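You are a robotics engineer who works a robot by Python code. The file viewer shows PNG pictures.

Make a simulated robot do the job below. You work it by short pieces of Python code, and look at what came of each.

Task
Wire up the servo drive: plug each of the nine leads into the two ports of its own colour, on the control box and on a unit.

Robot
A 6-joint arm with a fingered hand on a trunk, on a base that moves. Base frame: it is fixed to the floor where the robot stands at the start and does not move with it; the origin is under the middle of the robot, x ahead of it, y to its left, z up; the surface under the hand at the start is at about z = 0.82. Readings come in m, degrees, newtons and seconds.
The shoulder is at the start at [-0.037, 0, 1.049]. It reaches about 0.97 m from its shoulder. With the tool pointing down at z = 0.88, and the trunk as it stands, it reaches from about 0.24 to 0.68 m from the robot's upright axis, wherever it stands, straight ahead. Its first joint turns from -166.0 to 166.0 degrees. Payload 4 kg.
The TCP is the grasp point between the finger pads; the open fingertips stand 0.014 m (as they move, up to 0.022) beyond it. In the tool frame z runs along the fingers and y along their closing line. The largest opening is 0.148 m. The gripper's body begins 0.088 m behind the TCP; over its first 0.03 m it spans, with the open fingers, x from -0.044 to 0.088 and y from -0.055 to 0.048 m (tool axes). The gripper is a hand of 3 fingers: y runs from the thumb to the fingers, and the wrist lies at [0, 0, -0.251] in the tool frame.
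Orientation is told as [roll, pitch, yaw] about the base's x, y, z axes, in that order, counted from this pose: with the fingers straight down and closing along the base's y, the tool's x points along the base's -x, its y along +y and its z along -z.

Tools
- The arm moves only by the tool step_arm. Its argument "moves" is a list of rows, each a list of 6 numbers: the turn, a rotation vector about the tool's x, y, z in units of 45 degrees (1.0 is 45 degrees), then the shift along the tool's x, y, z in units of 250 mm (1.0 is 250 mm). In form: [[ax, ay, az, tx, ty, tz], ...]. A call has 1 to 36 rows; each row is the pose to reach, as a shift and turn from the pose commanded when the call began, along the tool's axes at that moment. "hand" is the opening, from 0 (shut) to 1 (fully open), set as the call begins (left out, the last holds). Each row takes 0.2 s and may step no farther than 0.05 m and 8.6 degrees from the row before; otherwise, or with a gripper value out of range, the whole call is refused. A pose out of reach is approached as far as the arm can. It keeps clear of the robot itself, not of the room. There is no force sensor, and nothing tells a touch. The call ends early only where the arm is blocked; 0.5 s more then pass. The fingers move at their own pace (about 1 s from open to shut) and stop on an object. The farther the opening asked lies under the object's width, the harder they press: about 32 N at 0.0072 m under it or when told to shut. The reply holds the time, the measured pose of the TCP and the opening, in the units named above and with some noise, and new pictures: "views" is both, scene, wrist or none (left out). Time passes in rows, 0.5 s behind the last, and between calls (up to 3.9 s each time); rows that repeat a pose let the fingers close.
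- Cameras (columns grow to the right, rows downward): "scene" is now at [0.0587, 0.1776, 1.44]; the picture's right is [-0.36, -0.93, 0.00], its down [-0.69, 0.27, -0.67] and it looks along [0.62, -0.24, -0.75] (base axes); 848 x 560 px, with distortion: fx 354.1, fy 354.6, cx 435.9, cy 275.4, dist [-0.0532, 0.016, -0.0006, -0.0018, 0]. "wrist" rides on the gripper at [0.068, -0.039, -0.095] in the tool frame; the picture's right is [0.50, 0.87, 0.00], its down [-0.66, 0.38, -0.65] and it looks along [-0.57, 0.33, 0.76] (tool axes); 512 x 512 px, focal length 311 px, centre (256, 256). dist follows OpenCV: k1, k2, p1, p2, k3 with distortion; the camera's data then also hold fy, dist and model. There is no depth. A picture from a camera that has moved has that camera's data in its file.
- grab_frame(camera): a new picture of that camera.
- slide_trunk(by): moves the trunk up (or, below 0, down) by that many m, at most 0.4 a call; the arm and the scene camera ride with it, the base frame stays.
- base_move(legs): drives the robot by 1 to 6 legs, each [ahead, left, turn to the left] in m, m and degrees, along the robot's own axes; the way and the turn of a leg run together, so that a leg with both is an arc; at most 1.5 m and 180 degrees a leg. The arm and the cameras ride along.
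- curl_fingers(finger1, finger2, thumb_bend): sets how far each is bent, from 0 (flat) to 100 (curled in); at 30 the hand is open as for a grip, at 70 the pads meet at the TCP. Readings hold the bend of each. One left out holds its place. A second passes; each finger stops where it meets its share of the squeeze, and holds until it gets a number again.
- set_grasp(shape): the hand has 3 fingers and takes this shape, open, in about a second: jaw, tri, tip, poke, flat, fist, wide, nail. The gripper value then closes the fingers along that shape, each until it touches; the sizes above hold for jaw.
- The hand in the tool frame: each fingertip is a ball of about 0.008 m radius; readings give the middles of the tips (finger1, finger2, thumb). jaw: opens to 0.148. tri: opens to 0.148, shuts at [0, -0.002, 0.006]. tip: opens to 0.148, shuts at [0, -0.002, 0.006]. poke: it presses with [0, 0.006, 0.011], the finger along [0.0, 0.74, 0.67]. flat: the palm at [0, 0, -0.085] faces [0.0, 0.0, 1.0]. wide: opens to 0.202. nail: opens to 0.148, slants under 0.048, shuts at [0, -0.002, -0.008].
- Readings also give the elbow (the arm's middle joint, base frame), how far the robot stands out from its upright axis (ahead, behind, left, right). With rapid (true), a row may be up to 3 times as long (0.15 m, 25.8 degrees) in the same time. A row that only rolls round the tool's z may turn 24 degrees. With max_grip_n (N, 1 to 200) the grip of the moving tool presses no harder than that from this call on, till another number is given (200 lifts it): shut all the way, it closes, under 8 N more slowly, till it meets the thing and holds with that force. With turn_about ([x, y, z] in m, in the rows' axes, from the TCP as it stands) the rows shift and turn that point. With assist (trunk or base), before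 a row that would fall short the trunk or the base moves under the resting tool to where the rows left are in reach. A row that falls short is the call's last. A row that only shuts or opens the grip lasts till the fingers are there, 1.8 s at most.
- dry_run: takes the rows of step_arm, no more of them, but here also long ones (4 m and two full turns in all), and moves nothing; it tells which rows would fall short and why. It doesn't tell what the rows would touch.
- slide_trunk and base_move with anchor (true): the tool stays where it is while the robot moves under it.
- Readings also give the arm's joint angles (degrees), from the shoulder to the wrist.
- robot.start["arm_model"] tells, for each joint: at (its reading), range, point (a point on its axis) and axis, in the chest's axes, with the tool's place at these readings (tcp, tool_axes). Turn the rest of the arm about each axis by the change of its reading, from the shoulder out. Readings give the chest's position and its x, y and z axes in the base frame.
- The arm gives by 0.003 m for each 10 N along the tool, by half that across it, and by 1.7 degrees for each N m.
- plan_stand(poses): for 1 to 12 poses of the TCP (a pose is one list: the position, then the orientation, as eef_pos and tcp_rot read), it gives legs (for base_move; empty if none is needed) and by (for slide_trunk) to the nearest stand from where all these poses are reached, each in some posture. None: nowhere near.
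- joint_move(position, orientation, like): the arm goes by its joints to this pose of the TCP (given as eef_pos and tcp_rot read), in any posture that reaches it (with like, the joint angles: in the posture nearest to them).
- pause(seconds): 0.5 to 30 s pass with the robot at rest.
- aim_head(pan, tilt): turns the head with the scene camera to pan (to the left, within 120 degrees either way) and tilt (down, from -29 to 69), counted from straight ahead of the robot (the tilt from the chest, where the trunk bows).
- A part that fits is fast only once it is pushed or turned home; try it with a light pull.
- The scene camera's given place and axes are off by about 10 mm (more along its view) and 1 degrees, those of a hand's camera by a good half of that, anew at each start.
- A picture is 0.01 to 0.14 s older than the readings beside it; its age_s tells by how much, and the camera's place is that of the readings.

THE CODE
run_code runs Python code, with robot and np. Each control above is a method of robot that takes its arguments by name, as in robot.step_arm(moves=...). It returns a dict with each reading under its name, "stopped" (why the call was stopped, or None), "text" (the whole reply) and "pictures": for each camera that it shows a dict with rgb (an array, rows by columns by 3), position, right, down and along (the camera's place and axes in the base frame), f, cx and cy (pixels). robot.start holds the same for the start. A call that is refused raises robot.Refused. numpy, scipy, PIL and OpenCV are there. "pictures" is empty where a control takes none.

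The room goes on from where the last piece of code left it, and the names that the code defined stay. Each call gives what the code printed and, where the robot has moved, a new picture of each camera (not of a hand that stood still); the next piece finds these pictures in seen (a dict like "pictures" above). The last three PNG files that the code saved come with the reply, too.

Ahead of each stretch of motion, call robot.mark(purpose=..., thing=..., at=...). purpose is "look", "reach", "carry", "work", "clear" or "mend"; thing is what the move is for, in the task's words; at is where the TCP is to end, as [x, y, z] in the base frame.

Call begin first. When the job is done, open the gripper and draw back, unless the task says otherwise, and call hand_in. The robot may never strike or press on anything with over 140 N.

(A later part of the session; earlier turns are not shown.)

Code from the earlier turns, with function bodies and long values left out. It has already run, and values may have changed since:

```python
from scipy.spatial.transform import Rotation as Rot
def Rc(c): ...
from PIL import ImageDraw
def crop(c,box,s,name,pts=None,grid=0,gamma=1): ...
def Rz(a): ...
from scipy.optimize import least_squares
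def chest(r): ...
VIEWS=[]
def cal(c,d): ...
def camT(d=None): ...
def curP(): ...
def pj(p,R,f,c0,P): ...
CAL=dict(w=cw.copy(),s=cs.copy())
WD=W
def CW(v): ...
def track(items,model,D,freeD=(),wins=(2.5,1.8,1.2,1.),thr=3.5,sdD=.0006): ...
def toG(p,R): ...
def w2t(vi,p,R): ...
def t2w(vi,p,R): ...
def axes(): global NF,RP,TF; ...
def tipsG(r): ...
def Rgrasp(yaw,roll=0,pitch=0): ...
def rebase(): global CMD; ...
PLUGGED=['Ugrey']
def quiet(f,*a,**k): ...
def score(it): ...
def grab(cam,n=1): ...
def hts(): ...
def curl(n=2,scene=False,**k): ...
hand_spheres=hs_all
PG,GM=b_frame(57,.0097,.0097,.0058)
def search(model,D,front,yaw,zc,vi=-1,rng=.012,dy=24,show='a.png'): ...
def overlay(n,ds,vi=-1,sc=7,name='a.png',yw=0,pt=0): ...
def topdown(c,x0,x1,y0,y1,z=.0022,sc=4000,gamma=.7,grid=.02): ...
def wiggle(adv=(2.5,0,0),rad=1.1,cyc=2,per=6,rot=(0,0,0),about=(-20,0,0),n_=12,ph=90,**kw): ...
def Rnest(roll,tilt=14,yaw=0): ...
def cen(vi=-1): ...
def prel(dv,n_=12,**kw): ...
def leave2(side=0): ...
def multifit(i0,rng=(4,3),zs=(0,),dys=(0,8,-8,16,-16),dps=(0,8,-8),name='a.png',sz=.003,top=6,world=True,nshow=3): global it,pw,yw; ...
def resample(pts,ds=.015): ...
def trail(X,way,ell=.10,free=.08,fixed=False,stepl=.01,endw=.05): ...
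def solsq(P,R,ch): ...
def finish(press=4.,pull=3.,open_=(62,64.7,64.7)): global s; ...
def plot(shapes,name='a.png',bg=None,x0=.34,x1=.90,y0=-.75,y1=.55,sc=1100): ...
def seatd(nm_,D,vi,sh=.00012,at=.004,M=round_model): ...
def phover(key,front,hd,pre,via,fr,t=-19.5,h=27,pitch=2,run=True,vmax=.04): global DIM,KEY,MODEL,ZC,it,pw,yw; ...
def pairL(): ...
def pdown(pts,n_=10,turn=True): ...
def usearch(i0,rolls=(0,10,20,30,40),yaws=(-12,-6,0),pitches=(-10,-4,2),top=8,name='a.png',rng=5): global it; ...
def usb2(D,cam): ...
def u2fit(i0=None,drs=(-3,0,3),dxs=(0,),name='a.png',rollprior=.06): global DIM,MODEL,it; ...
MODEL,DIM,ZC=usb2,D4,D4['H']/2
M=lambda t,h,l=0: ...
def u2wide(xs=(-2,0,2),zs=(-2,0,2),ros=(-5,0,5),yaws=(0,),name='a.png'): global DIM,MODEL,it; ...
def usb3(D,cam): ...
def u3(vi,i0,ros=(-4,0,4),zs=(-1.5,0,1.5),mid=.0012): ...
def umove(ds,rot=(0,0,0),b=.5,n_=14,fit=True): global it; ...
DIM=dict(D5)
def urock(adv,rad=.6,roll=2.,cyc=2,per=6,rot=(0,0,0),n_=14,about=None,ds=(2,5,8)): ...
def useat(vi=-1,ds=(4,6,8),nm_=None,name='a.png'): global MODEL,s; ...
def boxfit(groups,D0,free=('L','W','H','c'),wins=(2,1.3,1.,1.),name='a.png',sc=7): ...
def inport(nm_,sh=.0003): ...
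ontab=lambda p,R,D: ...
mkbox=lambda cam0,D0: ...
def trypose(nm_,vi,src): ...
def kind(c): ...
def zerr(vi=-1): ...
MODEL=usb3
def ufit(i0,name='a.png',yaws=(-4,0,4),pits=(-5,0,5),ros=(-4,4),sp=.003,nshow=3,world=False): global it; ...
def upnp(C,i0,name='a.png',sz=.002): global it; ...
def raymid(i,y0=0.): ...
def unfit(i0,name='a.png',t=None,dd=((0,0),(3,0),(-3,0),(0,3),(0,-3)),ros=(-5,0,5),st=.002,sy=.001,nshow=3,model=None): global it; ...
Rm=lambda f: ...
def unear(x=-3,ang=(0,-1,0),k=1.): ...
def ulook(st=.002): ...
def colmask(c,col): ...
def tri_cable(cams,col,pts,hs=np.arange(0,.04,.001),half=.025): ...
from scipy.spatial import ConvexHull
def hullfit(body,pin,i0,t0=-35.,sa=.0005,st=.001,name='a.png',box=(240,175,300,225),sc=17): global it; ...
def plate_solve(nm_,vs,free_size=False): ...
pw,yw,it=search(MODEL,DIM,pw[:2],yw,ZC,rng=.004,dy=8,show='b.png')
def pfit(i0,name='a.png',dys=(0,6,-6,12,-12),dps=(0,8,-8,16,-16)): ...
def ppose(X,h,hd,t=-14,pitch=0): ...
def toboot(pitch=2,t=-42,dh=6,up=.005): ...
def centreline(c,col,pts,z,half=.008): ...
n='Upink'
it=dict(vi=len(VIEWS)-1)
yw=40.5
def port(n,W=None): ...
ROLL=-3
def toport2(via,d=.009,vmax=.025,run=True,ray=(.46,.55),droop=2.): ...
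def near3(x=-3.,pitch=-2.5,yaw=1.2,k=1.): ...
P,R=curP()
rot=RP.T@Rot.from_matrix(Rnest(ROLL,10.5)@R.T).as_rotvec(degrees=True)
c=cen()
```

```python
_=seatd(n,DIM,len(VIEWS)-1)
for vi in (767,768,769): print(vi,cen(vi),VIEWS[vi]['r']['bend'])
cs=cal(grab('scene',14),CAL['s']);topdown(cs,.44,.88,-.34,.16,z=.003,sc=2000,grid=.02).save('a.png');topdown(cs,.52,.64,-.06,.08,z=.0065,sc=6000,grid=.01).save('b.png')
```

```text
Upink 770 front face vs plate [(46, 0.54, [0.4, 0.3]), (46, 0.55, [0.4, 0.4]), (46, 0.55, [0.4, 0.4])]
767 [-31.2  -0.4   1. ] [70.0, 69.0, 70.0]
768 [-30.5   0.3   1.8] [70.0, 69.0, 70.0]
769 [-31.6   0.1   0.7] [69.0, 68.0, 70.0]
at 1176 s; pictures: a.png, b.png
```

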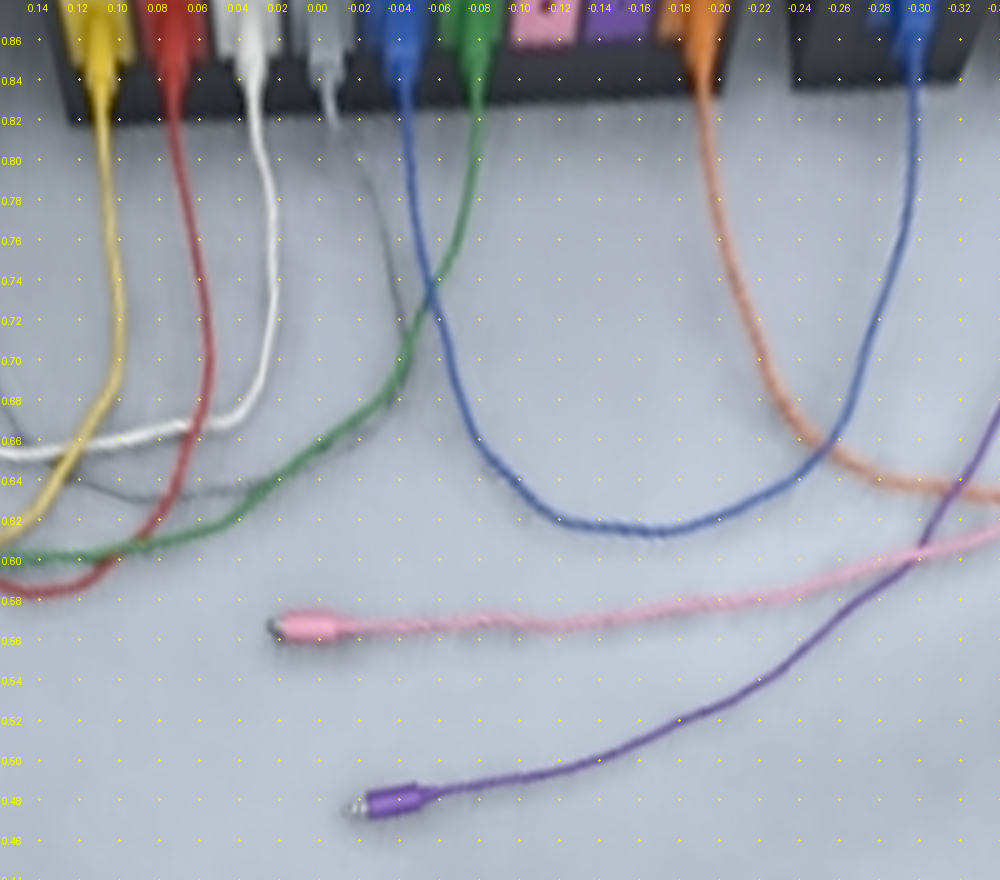

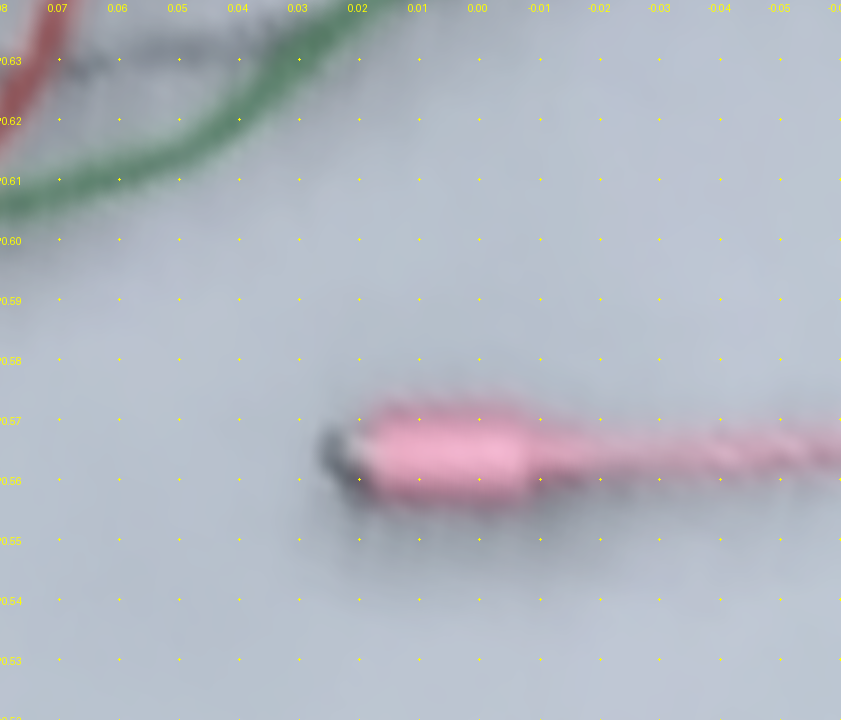

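```python
PLUGGED.append('Upink');ACTIVE=[]
topdown(cs,.44,.88,-.62,.10,z=.003,sc=1500,grid=.04).save('a.png')
pts=np.array([(.564,.004),(.566,-.04),(.569,-.09),(.568,-.13),(.577,-.19),(.583,-.235),(.602,-.30),(.625,-.37),(.655,-.43),(.70,-.49),(.75,-.53),(.805,-.544)])
X=resample(pts);S=[X]
for w in ([(.60,.008),(.637,.040)],[(.60,-.01),(.645,.025)],[(.56,-.05),(.57,-.11),(.622,-.135)],[(.62,-.02),(.66,-.005)]):
    o=trail(X,w,ell=.12,free=.07,fixed=True);print(w,[round(a) for a,_ in o]);S.append(o[-1][1])
plot(S,'b.png',bg=cs,x0=.40,x1=.90,y0=-.62,y1=.14,sc=1400)
ch=chest(VIEWS[-1]['r'])
for P,R in ((np.array([.564,.004,.83]),Rgrasp(90,0,0)),(np.array([.564,.004,.83]),Rgrasp(84,0,0))): print([q.round(0).tolist() for q in solsq(P,R,ch)])
print(VIEWS[-1]['r']['joint angles'])
```

```text
[(0.6, 0.008), (0.637, 0.04)] [81, 85]
[(0.6, -0.01), (0.645, 0.025)] [61, 79]
[(0.56, -0.05), (0.57, -0.11), (0.622, -0.135)] [91, 40, 28]
[(0.62, -0.02), (0.66, -0.005)] [51, 67]
[[1.0, 51.0, 88.0, -109.0, -63.0, 96.0], [1.0, 51.0, 88.0, 71.0, 63.0, -84.0]]
[[1.0, 49.0, 94.0, -103.0, -59.0, 93.0], [1.0, 49.0, 94.0, 77.0, 59.0, -87.0]]
[31.9, 74.2, 0.0, 50.4, -52.4, -46.5, 97.4]
at 1176 s; pictures: a.png, b.png
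```

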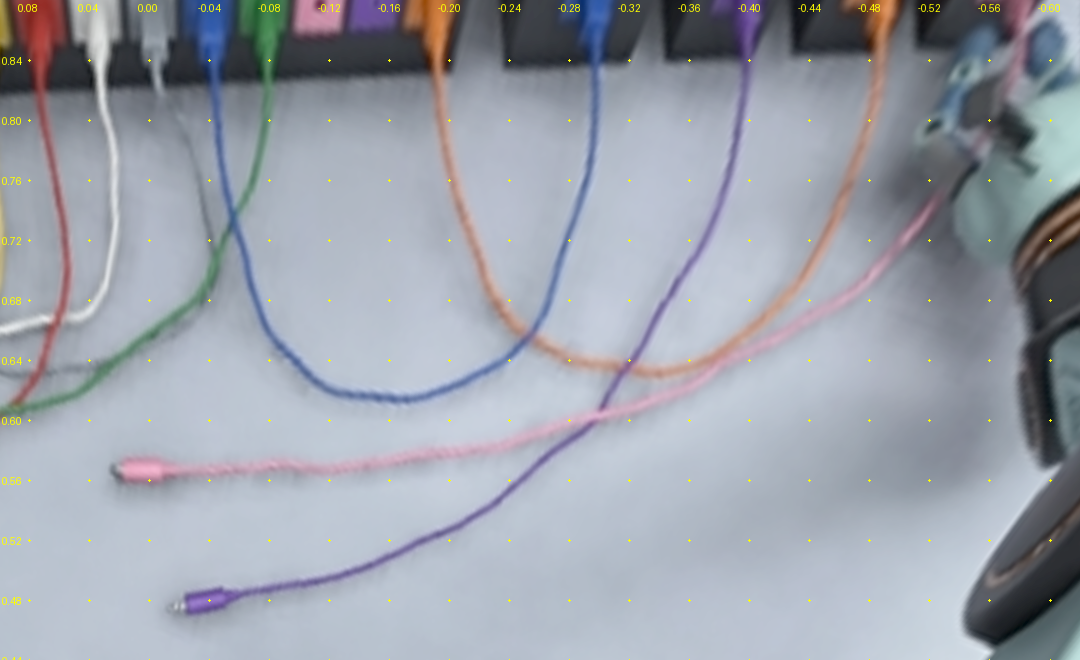

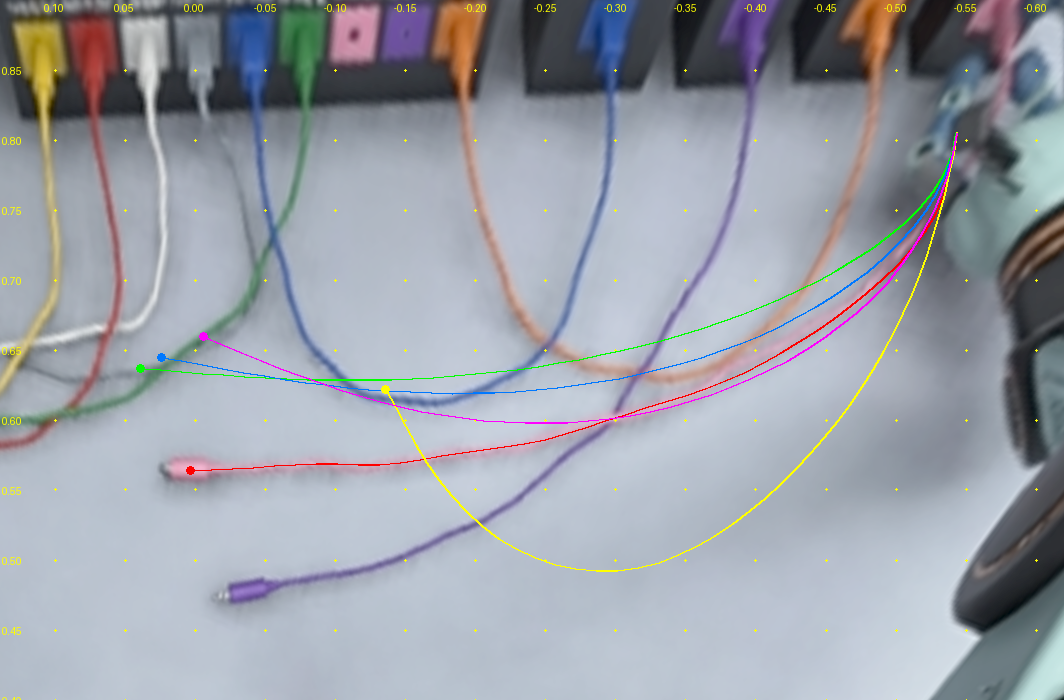

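```python
pre=[p for p,_ in leave2(0)];via=[np.array([.715,-.42,.935]),np.array([.60,-.12,.905])]
ps,Q=phover('pinkL',(.564,.018),89,pre,via,[0,0,.04,.25,.85],t=-17,h=27,pitch=0,run=False,vmax=.045);print(Q[-1].round(0))
C,rad,nm=hand_spheres(VIEWS[-1]['r']);print([round(float((P+(C-PG)@R.T)[:,2].min()-WD['zt']),3) for P,R in ps])
```

```text
18 rows; q min [   1.   39.   52. -109.  -63.   97.] max [ 34.  72. 100. -53. -46.  98.]
clearance mm: {'Upink': (6.6, 'f2tip', 0)}
[   1.   48.   91. -109.  -63.   97.]
[0.037, 0.066, 0.092, 0.101, 0.105, 0.107, 0.107, 0.105, 0.102, 0.097, 0.092, 0.087, 0.081, 0.075, 0.069, 0.057, 0.036, 0.027]
at 1176 s; pictures: none, as the robot has not moved
```

```python
phover('pinkL',(.564,.018),89,pre,via,[0,0,.04,.25,.85],t=-17,h=27,pitch=0,vmax=.045);print(pairL().round(1).tolist(),VIEWS[-1]['r']['bend'])
```

```text
18 rows; q min [   1.   39.   52. -109.  -63.   97.] max [ 34.  72. 100. -53. -46.  98.]
clearance mm: {'Upink': (6.6, 'f2tip', 0)}
miss [4.5 1.1 1.7] [ 0.2  0.1 -0.1] [1.0, 48.7, 0.0, 89.9, -109.1, -62.9, 97.4] fingers [62.0, 64.0, 64.0] 0.0221 [[19.7, 12.0, 6.6], [-16.1, 10.7, 5.7], [-0.1, -19.7, 6.0]]
found [0.5727 0.017  0.8275] 104.6 off guess [ 8.7 -1. ] 15.6 scores [14, 13, 11, 13, 14] med 0.26
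771 G [ 12.   -4.3 -26.6] [-0.1  0.2 15.7] n 23 sc 14 med 0.26 f1,f2,th in plug [[4.5, 2.5, 49.6], [-17.2, -8.7, 23.4], [-8.4, 24.4, 22.2]]
[[4.5, 2.5, 56.1], [-17.3, -8.8, 29.9], [-8.4, 24.4, 28.7]] [62.0, 64.0, 64.0]
at 1180 s; pictures: scene, wrist, a.png
```

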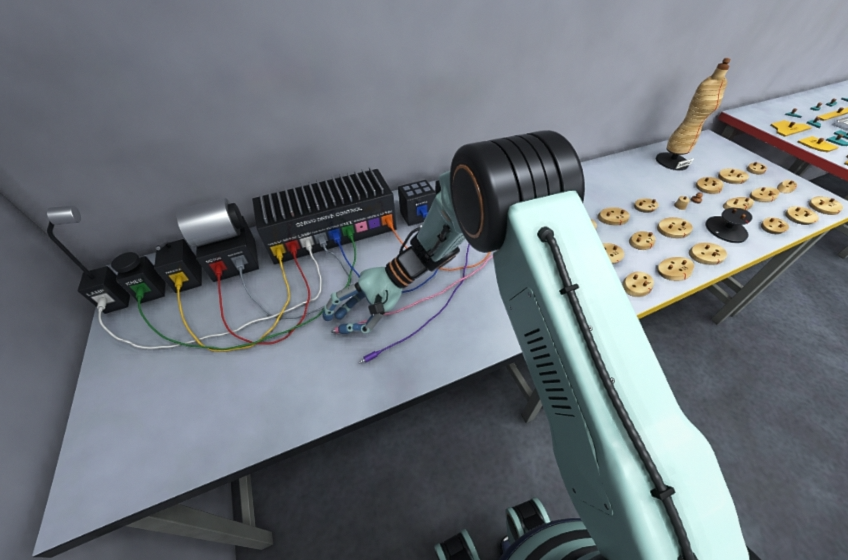

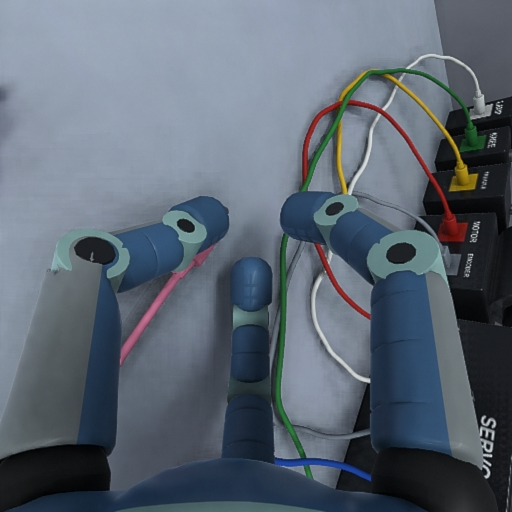

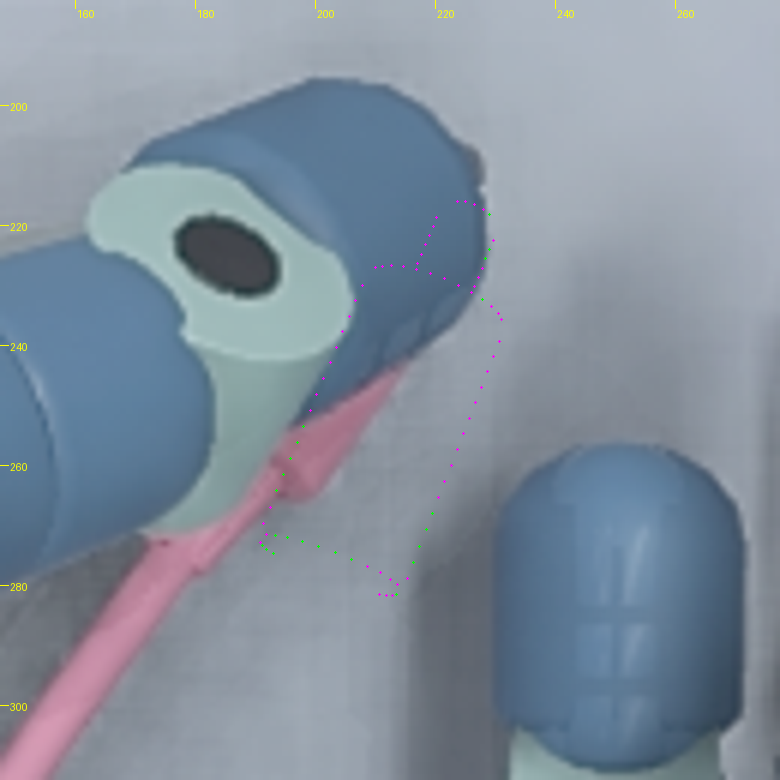

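```python
def tabhull(body,pin,front,yaw,name='a.png'):
    global it,pw,yw
    vi=len(VIEWS)-1;c=CW(VIEWS[vi]);o=c['position'];RC=Rc(c);f_=camT()['f'];D=DIM;a=np.linspace(0,2*np.pi,72,endpoint=False);ci=lambda x,r:np.c_[np.full(72,x),r*np.cos(a),r*np.sin(a)]
    Bd=np.vstack([ci(0,D['R']-D['c']),ci(-D['c'],D['R']),ci(-D['L']+D['c'],D['R']),ci(-D['L'],D['R']-D['c'])]);Pn=np.vstack([ci(0,D['r']),ci(D['l']-D['t'],D['r']),ci(D['l'],D['r']*D['k'])])
    pose=lambda x:(np.r_[front[0]+x[0]/1000,front[1]+x[1]/1000,WD['zt']+ZC],Rz(yaw+x[2]))
    def dist(M,p,R,U): H=ConvexHull(pj(o,RC,f_,256.,p+M@R.T));return (np.array(U)@H.equations[:,:2].T+H.equations[:,2]).max(1)
    def f(x): p,R=pose(x);return np.r_[dist(Bd,p,R,body)/.4,dist(Pn,p,R,pin)/.4 if len(pin) else [],x[:2]/5,x[2]/4]
    s=least_squares(f,[0,0,0.]);pw,R=pose(s.x);yw=yaw+s.x[2];p,Q=w2t(vi,pw,R);it=dict(vi=vi,p=p,R=Q);print(pw.round(4),round(yw,1),(s.fun*.4).round(1),pairL().round(1).tolist())
    U0=pj(o,RC,f_,256.,pw[None]-R[:,0]*.01)[0];box=(int(U0[0]-45),int(U0[1]-45),int(U0[0]+45),int(U0[1]+45));im=crop(c,box,9,None,gamma=.7,grid=10);d=ImageDraw.Draw(im)
    for M,col in ((Bd,(0,255,0)),(Pn,(0,255,255))):
        U=pj(o,RC,f_,256.,pw+M@R.T);U=U[ConvexHull(U).vertices];d.line([((q[0]+.5-box[0])*9,(q[1]+.5-box[1])*9) for q in list(U)+[U[0]]],fill=col)
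    im.save(name)
tabhull([(214.3,243.3),(208,253),(201.5,263),(198,265.5),(195,265.3)],[(225.3,206.5),(227.5,210),(227.5,213)],(.564,.018),90)
```

```text
[0.5662 0.0198 0.8275] 90.1 [-0.4 -0.   0.3  0.1 -0.3 -0.2 -0.1  0.2  0.2  0.1  0. ] [[0.9, -3.0, 56.1], [-17.4, -19.3, 29.9], [-17.1, 15.0, 28.7]]
at 1180 s; pictures: a.png
```

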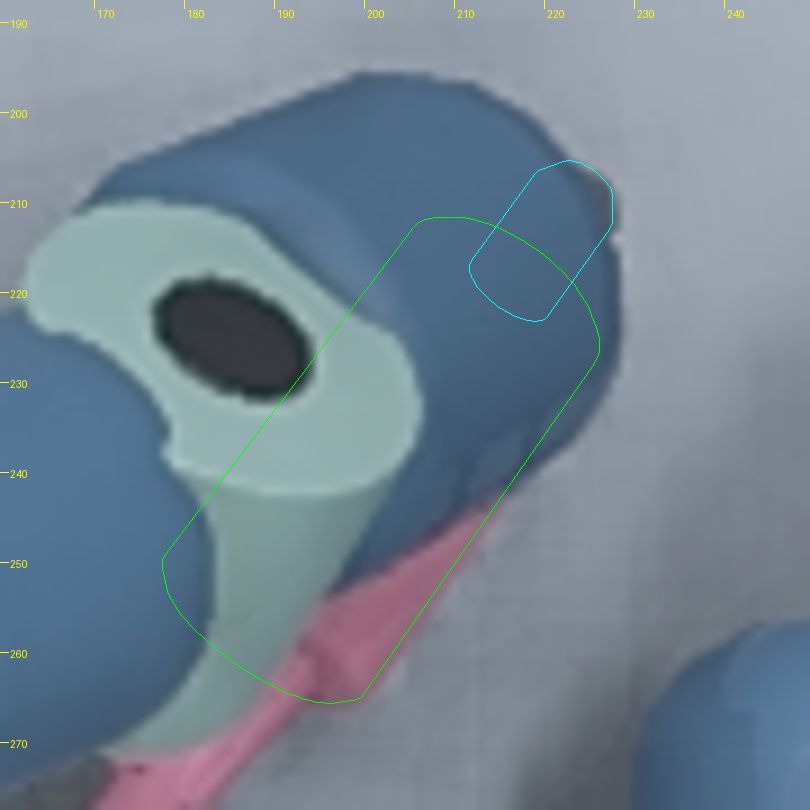

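```python
pdown([(-16.8,-.6,24),(-16.3,0,17),(-16,0,13),(-16,0,11.8)],n_=12);pw,yw,it=search(MODEL,DIM,pw[:2],yw,ZC,rng=.003,dy=4);print(pairL().round(1).tolist())
```

```text
clearance mm: {'table': (3.1, 'thdist', 3)}
[[3.6, 1.9, 35.9], [-14.4, -14.6, 9.7], [-14.7, 19.7, 8.6]] [62.0, 64.0, 64.0]
found [0.5647 0.018  0.8275] 90.1 off guess [-1.5 -1.8] -0.0 scores [56, 56, 56, 56, 56] med 0.2
[[5.4, 0.4, 35.9], [-12.6, -16.1, 9.7], [-12.9, 18.2, 8.6]]
at 1181 s; pictures: scene, wrist, a.png
```

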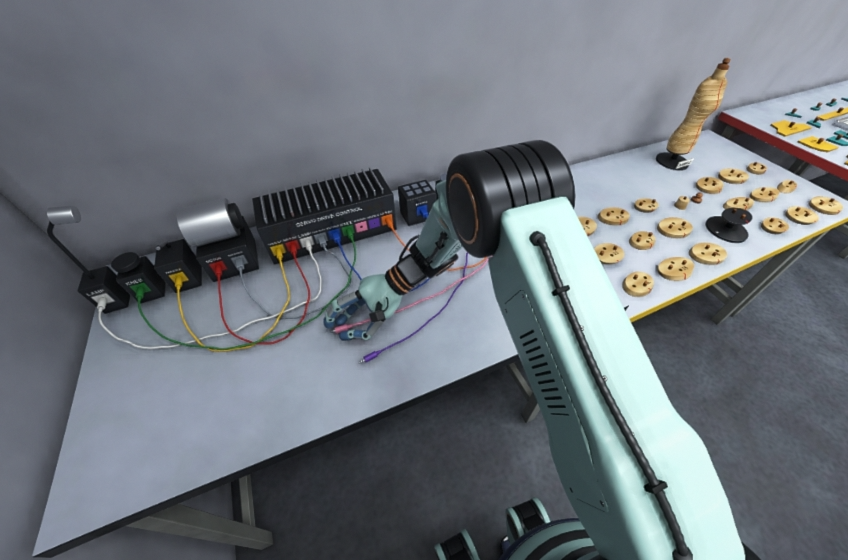

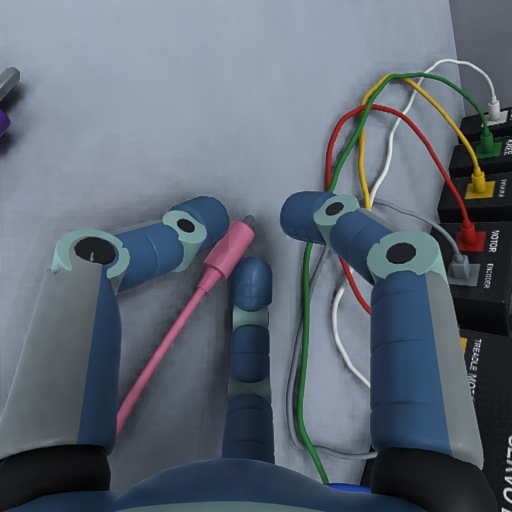

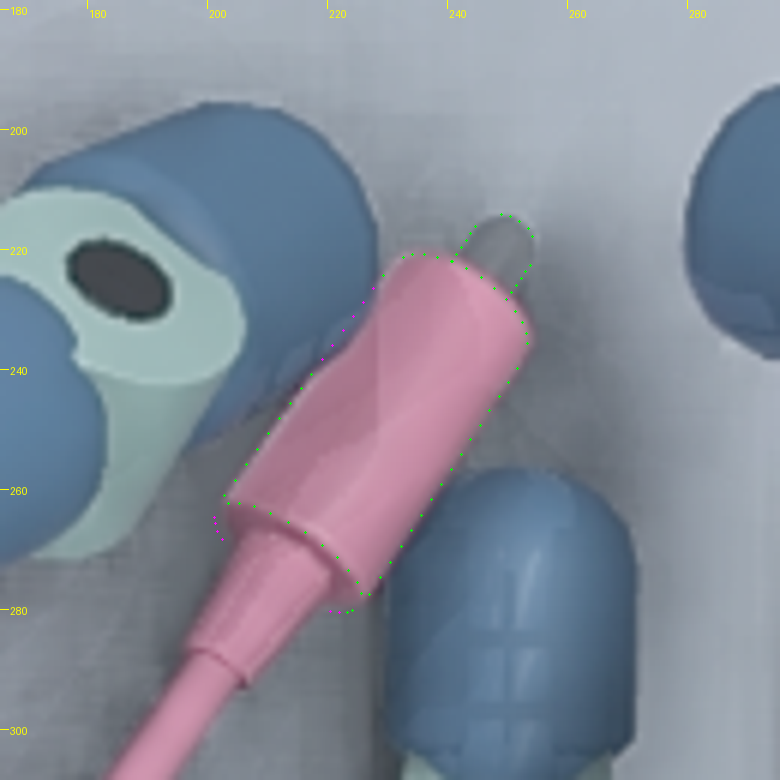

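```python
prel([(-1.3,-.5,-.3),(-2.3,-.8,-.5)],n_=6,max_grip_n=8);r=VIEWS[-1]['r'];print(pairL().round(1).tolist(),r['bend'],r['fingertips'])
curl(finger2=67.,thumb_bend=67.,n=8);pw,yw,it=search(MODEL,DIM,pw[:2],yw,ZC,rng=.004,dy=8,show='b.png');T=pairL();print(T.round(1).tolist());itT=it
if abs(T[2,1]-T[1,1])<26 and abs(T[2,0]-T[1,0])<5:
    robot.mark(purpose='carry',thing='pink lead plug',at=[.622,-.172,.838]);rebase();prel([(0,0,2.5),(-2,0,6.5),(-7,0,9)],n_=10,max_grip_n=40);pfit(itT)
```

```text
moved [-3.2 -0.3 -0.7] asked [-2.3 -0.8 -0.5] h [35.2  9.   7.8]
[[2.2, 0.2, 35.2], [-15.8, -16.4, 9.0], [-16.1, 17.9, 7.8]] [62.0, 64.0, 64.0] [[0.0197, 0.012, 0.0066], [-0.0161, 0.0107, 0.0057], [-0.0001, -0.0197, 0.006]]
locate 774 {} [0. 0. 0.] [0. 0. 0.] None
bend [62.0, 68.0, 67.0] tips [[15.9, -0.5, 23.0], [0.3, -10.5, -0.6], [-0.9, 12.1, -1.7]] lag [-3.   0.6 -3. ]
found [0.5628 0.0184 0.8275] 93.5 off guess [-1.9  0.4] 3.4 scores [39, 39, 39, 38, 40] med 0.24
[[1.7, -1.8, 35.0], [-14.4, -10.7, 11.4], [-14.1, 11.9, 10.4]]
moved [-8.3  0.9 10.9] asked [-7  0  9] h [45.9 21.6 21.2]
24 0.21 axis [[560.3, 8.8, 16.3], [562.8, -8.8, 18.9], [565.2, -25.5, 21.3]] [-0.3  8.1 98.1] tips h [45.9 21.6 21.2]
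23 0.27 axis [[561.1, 10.2, 14.4], [562.8, -7.5, 17.1], [564.3, -24.2, 19.6]] [ 0.2  8.4 95.4] tips h [45.9 21.6 21.2]
775 G [12.8  3.2 -6.6] [-0.4  8.1  8.4] n 36 sc 24 med 0.21 f1,f2,th in plug [[-1.7, -4.4, 29.6], [-16.6, -12.7, 2.9], [-12.9, 9.7, 3.1]]
[62.0, 67.0, 67.0] [1.7, 49.7, 0.0, 89.6, -110.0, -63.5, 96.3]
at 1184 s; pictures: scene, wrist, b.png, a.png
```

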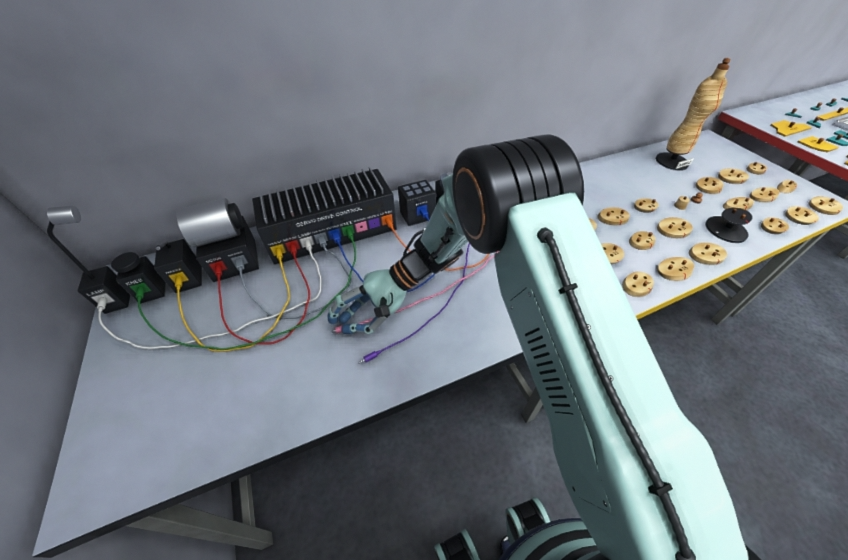

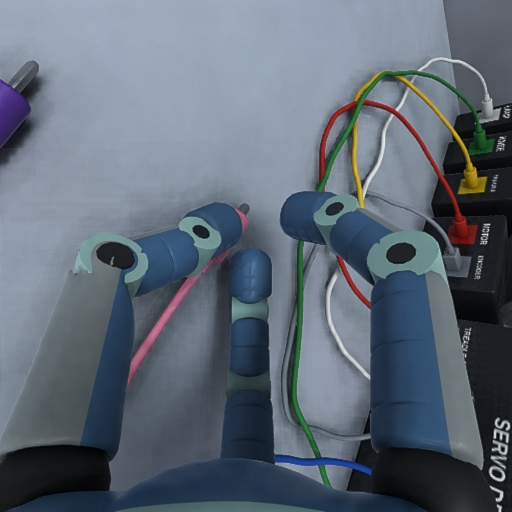

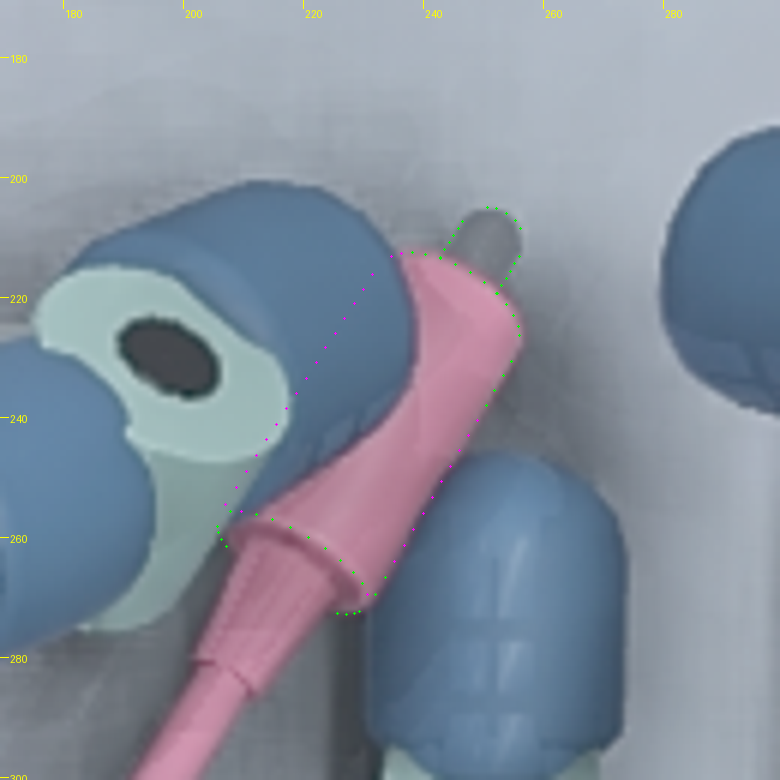

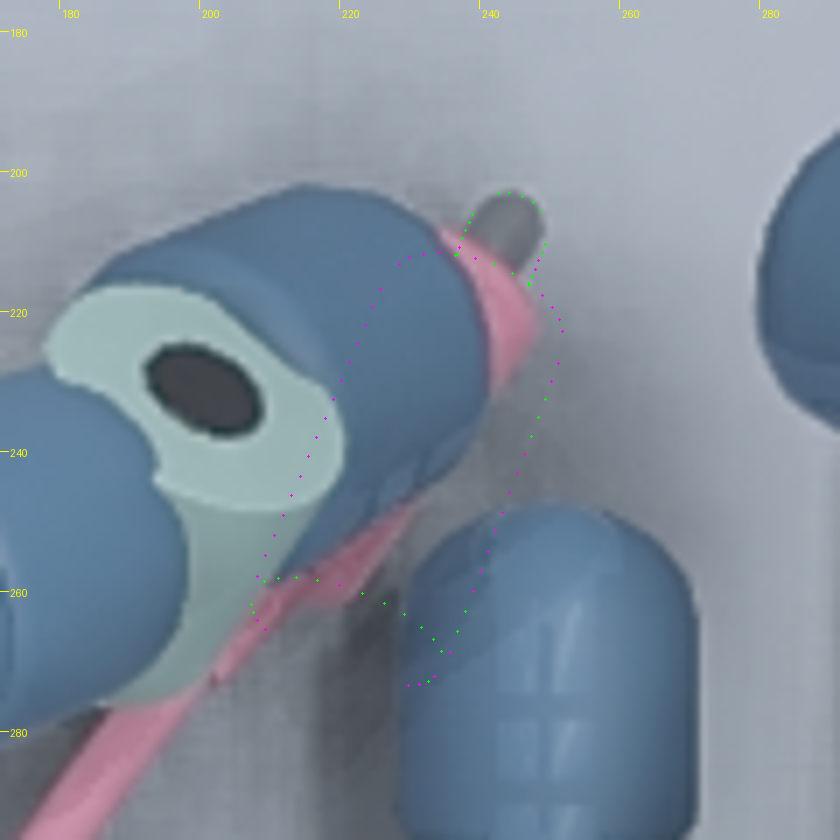

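```python
robot.mark(purpose='mend',thing='pink lead plug',at=[.563,.004,.831])
curl(finger2=65.3,thumb_bend=65.3,n=12);pw,yw,it=search(MODEL,DIM,np.array([.5635,.018]),91,ZC,rng=.005,dy=8);print(pairL().round(1).tolist())
```

```text
locate 776 {} [0. 0. 0.] [0. 0. 0.] None
bend [62.0, 65.0, 65.0] tips [[15.9, -0.5, 23.0], [-2.1, -15.2, -3.2], [-1.1, 14.3, -3.0]] lag [-0.9 -1.1  1.7]
found [0.5645 0.0156 0.8275] 88.9 off guess [ 1.  -2.4] -2.1 scores [45, 45, 45, 39, 45] med 0.16
[[-3.6, 0.3, 45.7], [-21.3, -14.5, 19.5], [-20.8, 15.0, 19.7]]
at 1185 s; pictures: scene, wrist, a.png
```

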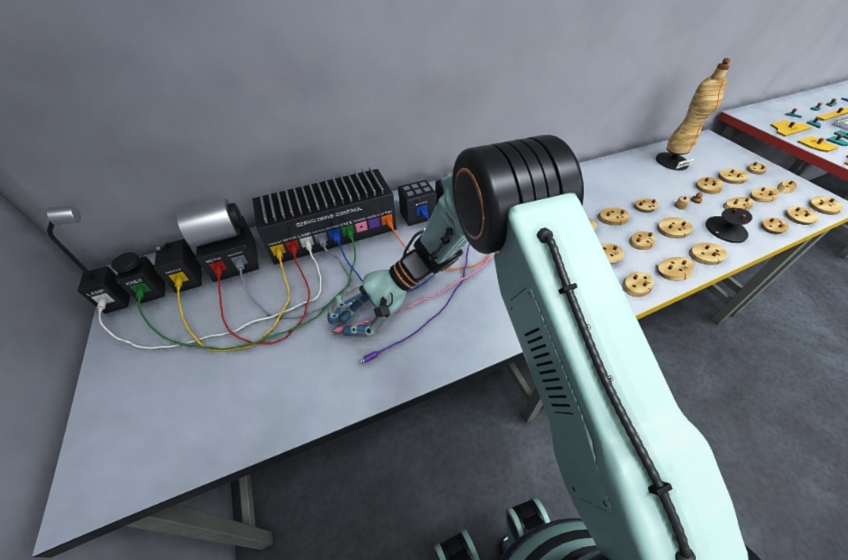

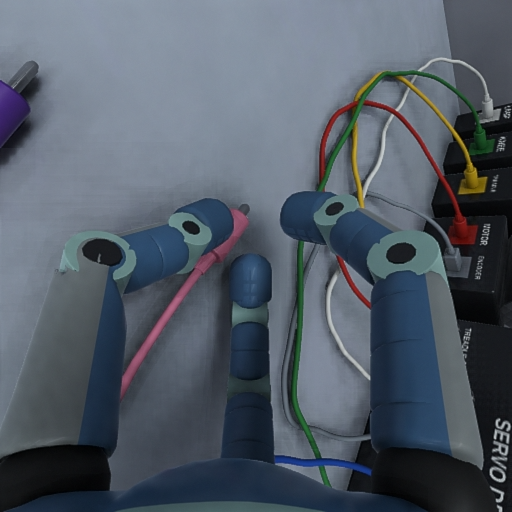

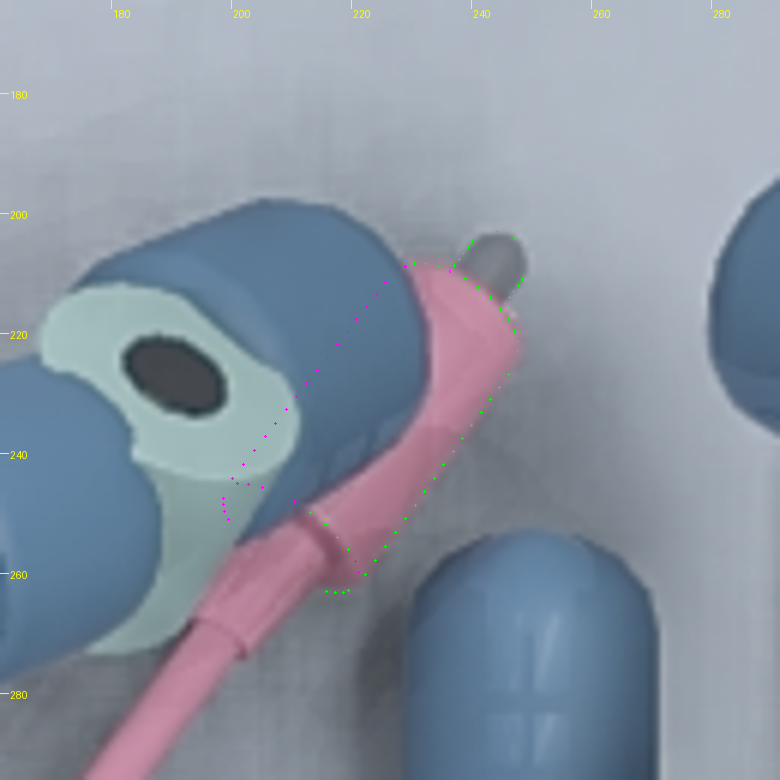

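```python
def freeh(vi,front,yaw):
    p0,y0,i=quiet(search,MODEL,DIM,np.array(front),yaw,ZC,vi=vi,rng=.003,dy=4,show=None);out=[]
    def pr(q,S): a,B=t2w(vi,q,S);return np.array([(a[2]-WD['zt']-ZC)/.004,B[2,0]/.003,B[2,1]/.02])
    for dz in (-1.5,0,1.5):
        u=i['p']-camT()['position'];j=dict(vi=vi,p=i['p']+u/np.linalg.norm(u)*dz/1000,R=i['R'],prior=pr);track([j],MODEL,DIM,wins=(2,1.3,1,1));out.append((round(score(j)),np.median(abs(j['e'])).round(2),(toG(j['p'],j['R'])[0]*1000).round(1).tolist(),round((t2w(vi,j['p'],j['R'])[0][2]-WD['zt'])*1000,1)))
    print(vi,out)
for vi,f,y_ in ((743,(.8317,-.5802),-32),(744,(.8317,-.5802),-32),(772,(.5647,.018),90),(773,(.5647,.018),90),(776,(.5645,.0156),89)): freeh(vi,f,y_)
```

```text
743 [(50, np.float64(0.17), [13.6, 0.2, -9.8], np.float64(5.6)), (50, np.float64(0.17), [13.6, 0.2, -9.8], np.float64(5.6)), (50, np.float64(0.17), [13.6, 0.2, -9.8], np.float64(5.6))]
744 [(53, np.float64(0.2), [13.7, -0.8, -6.6], np.float64(6.0)), (53, np.float64(0.2), [13.7, -0.8, -6.6], np.float64(6.0)), (53, np.float64(0.2), [13.7, -0.8, -6.6], np.float64(6.0))]
772 [(56, np.float64(0.21), [10.2, -1.0, -6.0], np.float64(6.9)), (56, np.float64(0.21), [10.2, -1.0, -6.0], np.float64(6.9)), (56, np.float64(0.21), [10.2, -1.0, -6.0], np.float64(6.9))]
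773 [(53, np.float64(0.17), [12.7, 0.0, -5.6], np.float64(6.6)), (53, np.float64(0.17), [12.7, 0.0, -5.6], np.float64(6.6)), (54, np.float64(0.12), [13.7, -0.9, -6.8], np.float64(5.3))]
776 [(45, np.float64(0.15), [19.2, -0.8, -15.9], np.float64(6.8)), (45, np.float64(0.15), [19.2, -0.8, -15.9], np.float64(6.8)), (47, np.float64(0.11), [20.8, -2.2, -18.0], np.float64(4.7))]
at 1185 s; pictures: none, as the robot has not moved
```

```python
prel([(3,-.2,-3),(5.3,-.2,-7.5),(5.5,-.2,-10.2),(5.5,-.2,-11.2)],n_=12,max_grip_n=8);r=VIEWS[-1]['r'];pw,yw,it=search(MODEL,DIM,pw[:2],yw,ZC,rng=.003,dy=4);print(pairL().round(1).tolist(),r['bend'],tipsG(r).tolist());freeh(len(VIEWS)-1,pw[:2],yw)
```

```text
moved [  7.7  -0.9 -12.2] asked [  5.5  -0.2 -11.2] h [33.5  7.2  7.5]
found [0.5639 0.0168 0.8275] 89.6 off guess [-0.6  1.1] 0.7 scores [46, 46, 46, 33, 46] med 0.25
[[2.9, -1.3, 33.5], [-15.0, -15.9, 7.2], [-14.1, 13.6, 7.5]] [62.0, 65.0, 65.0] [[15.9, -0.5, 23.0], [-2.1, -15.2, -3.2], [-1.1, 14.3, -3.0]]
777 [(46, np.float64(0.22), [12.3, 1.2, -3.1], np.float64(7.4)), (53, np.float64(0.15), [14.6, -0.8, -5.9], np.float64(4.6)), (53, np.float64(0.15), [14.6, -0.8, -5.9], np.float64(4.6))]
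at 1186 s; pictures: scene, wrist, a.png
```

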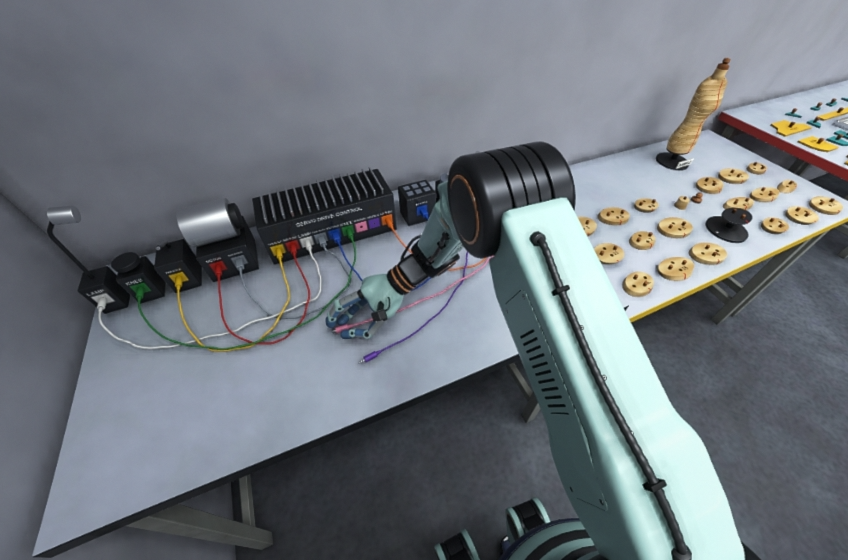

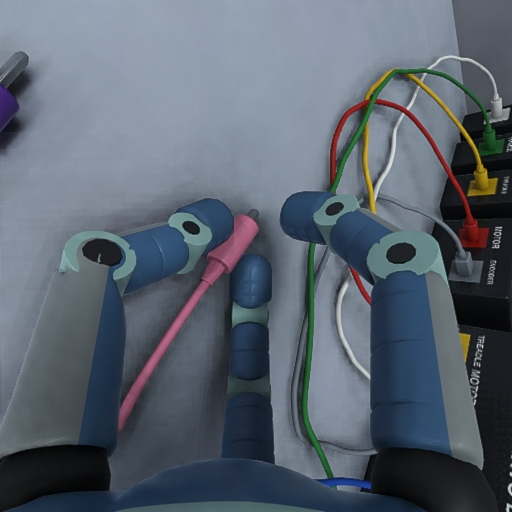

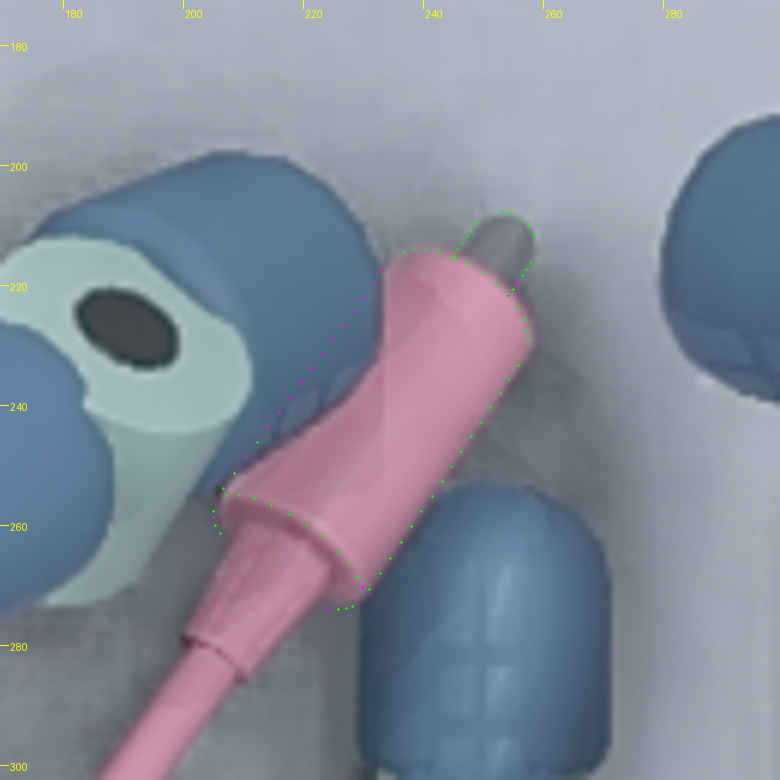

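```python
curl(finger2=66.8,thumb_bend=66.8,n=8);pw,yw,it=search(MODEL,DIM,pw[:2],yw,ZC,rng=.004,dy=8,show='b.png');T=pairL();print(T.round(1).tolist());itT=it
if abs(T[2,1]-T[1,1])<27 and abs(T[2,0]-T[1,0])<5:
    robot.mark(purpose='carry',thing='pink lead plug',at=[.622,-.172,.838]);rebase();prel([(0,0,2.5),(-2,0,6.5),(-7,0,9)],n_=10,max_grip_n=40);pfit(itT)
```

```text
locate 778 {} [0. 0. 0.] [0. 0. 0.] None
bend [62.0, 66.0, 66.0] tips [[15.9, -0.5, 23.0], [-1.5, -14.0, -3.1], [-0.8, 12.7, -3.5]] lag [-0.2  1.   0.5]
found [0.5638 0.017  0.8275] 90.2 off guess [-0.1  0.2] 0.6 scores [49, 49, 49, 49, 48] med 0.22
[[2.6, -1.2, 33.4], [-14.8, -14.5, 7.2], [-14.0, 12.2, 6.9]]
moved [-8.6 -0.1 10.7] asked [-7  0  9] h [44.1 19.  18.9]
27 0.2 axis [[557.7, 9.4, 12.9], [562.0, -7.5, 17.4], [566.1, -23.4, 21.5]] [  0.7  14.3 104.4] tips h [44.1 19.  18.9]
26 0.25 axis [[560.3, 9.9, 15.6], [561.9, -7.7, 18.9], [563.5, -24.3, 22.0]] [-0.  10.5 95.4] tips h [44.1 19.  18.9]
779 G [14.2  6.7 -8.2] [ 0.3 14.4 14.5] n 40 sc 27 med 0.2 f1,f2,th in plug [[-7.9, -7.3, 30.2], [-21.1, -15.3, 1.1], [-13.7, 10.3, 2.5]]
[62.0, 66.0, 66.0] [1.8, 50.0, 0.0, 89.4, -110.0, -63.6, 96.2]
at 1188 s; pictures: scene, wrist, b.png, a.png
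```

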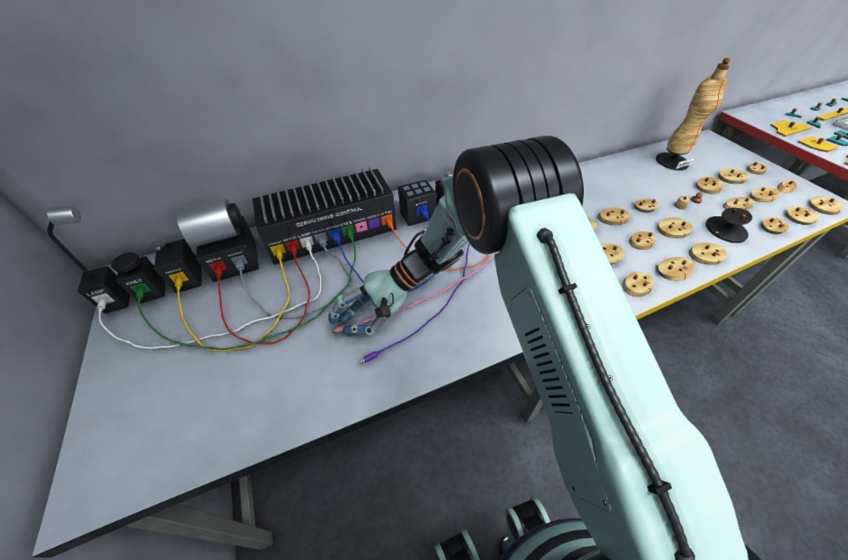

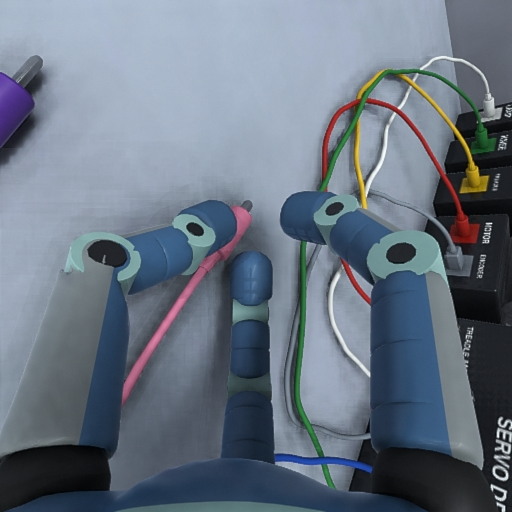

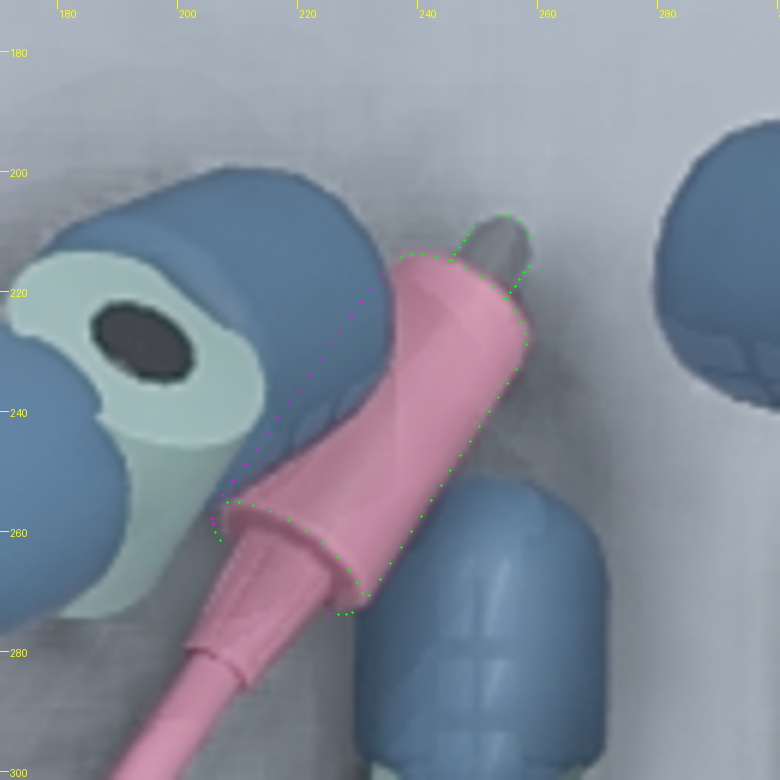

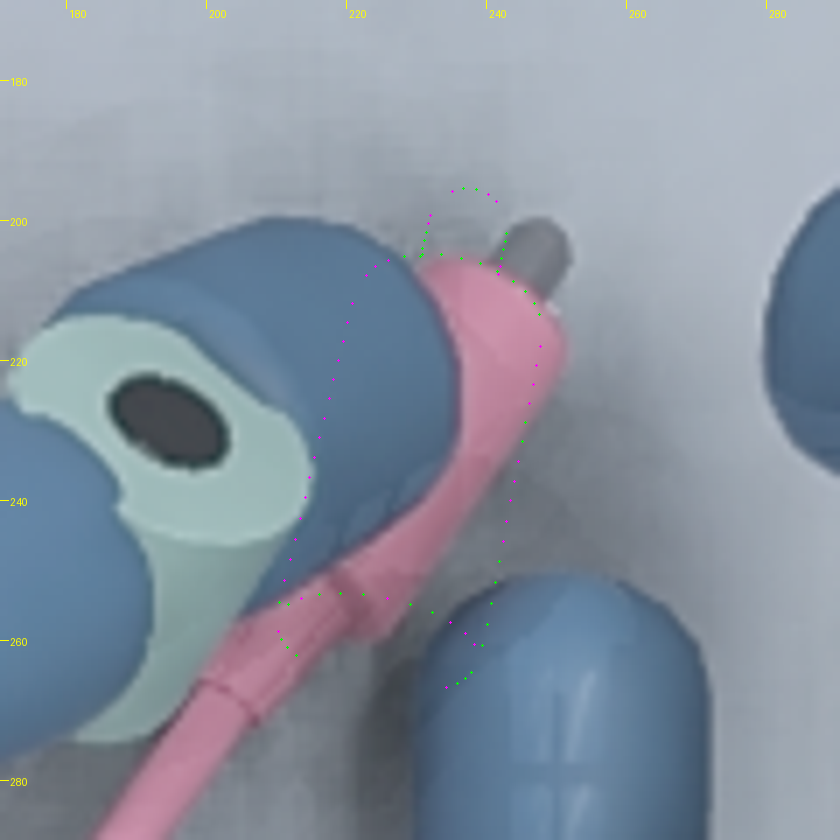

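```python
robot.mark(purpose='mend',thing='pink lead plug',at=[.563,.004,.831]);yw=90.
curl(finger2=64.9,thumb_bend=64.9,n=1);prel([(4,0,-2.5),(7,0,-6.5),(7,0,-8.2)],n_=10,max_grip_n=30);r=VIEWS[-1]['r'];pw,yw,it=search(MODEL,DIM,pw[:2],yw,ZC,rng=.003,dy=4,show='c.png');print(pairL().round(1).tolist())
curl(finger2=67.,thumb_bend=67.,n=10);multifit(it,rng=(2,2),zs=(0,1),dys=(0,4,-4),dps=(0,4,-4),nshow=2,sz=.0015);itT=it
```

```text
locate 780 {} [0. 0. 0.] [0. 0. 0.] None
bend [62.0, 64.0, 64.0] tips [[15.9, -0.5, 23.0], [-1.8, -15.4, -4.5], [-2.5, 17.0, -3.7]] lag [ 0.1 -1.5  1.3]
moved [ 6.9  1.1 -7.4] asked [ 7.   0.  -8.2] h [36.3  8.8  9.7]
found [0.5593 0.0079 0.8275] 91.4 off guess [ 1.6 -1.5] 1.4 scores [22, 22, 22, 17, 19] med 0.3
[[10.0, -5.0, 36.3], [-8.0, -19.2, 8.8], [-7.9, 13.2, 9.7]]
locate 782 {} [0. 0. 0.] [0. 0. 0.] None
bend [62.0, 68.0, 66.0] tips [[15.9, -0.5, 23.0], [-1.8, -11.3, -0.6], [-0.4, 12.5, -1.9]] lag [-1.2 -1.7  2. ]
18 0.2 axis [[558.5, 6.9, 10.0], [559.4, -11.0, 8.1], [560.2, -27.9, 6.3]] [ 0.2 -6.  92.7] tips h [36.2 12.6 11.3]
18 0.29 axis [[559.9, 8.7, 8.1], [559.9, -9.3, 7.9], [559.9, -26.3, 7.7]] [ 0.  -0.7 90. ] tips h [36.2 12.6 11.3]
782 G [ 4.8  4.7 -3.2] [-0.  -5.9  2.9] n 29 sc 18 med 0.2 f1,f2,th in plug [[13.4, -5.8, 25.0], [-7.1, -15.6, 3.4], [-4.7, 8.0, 1.8]]
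at 1191 s; pictures: scene, wrist, c.png, a.png
```

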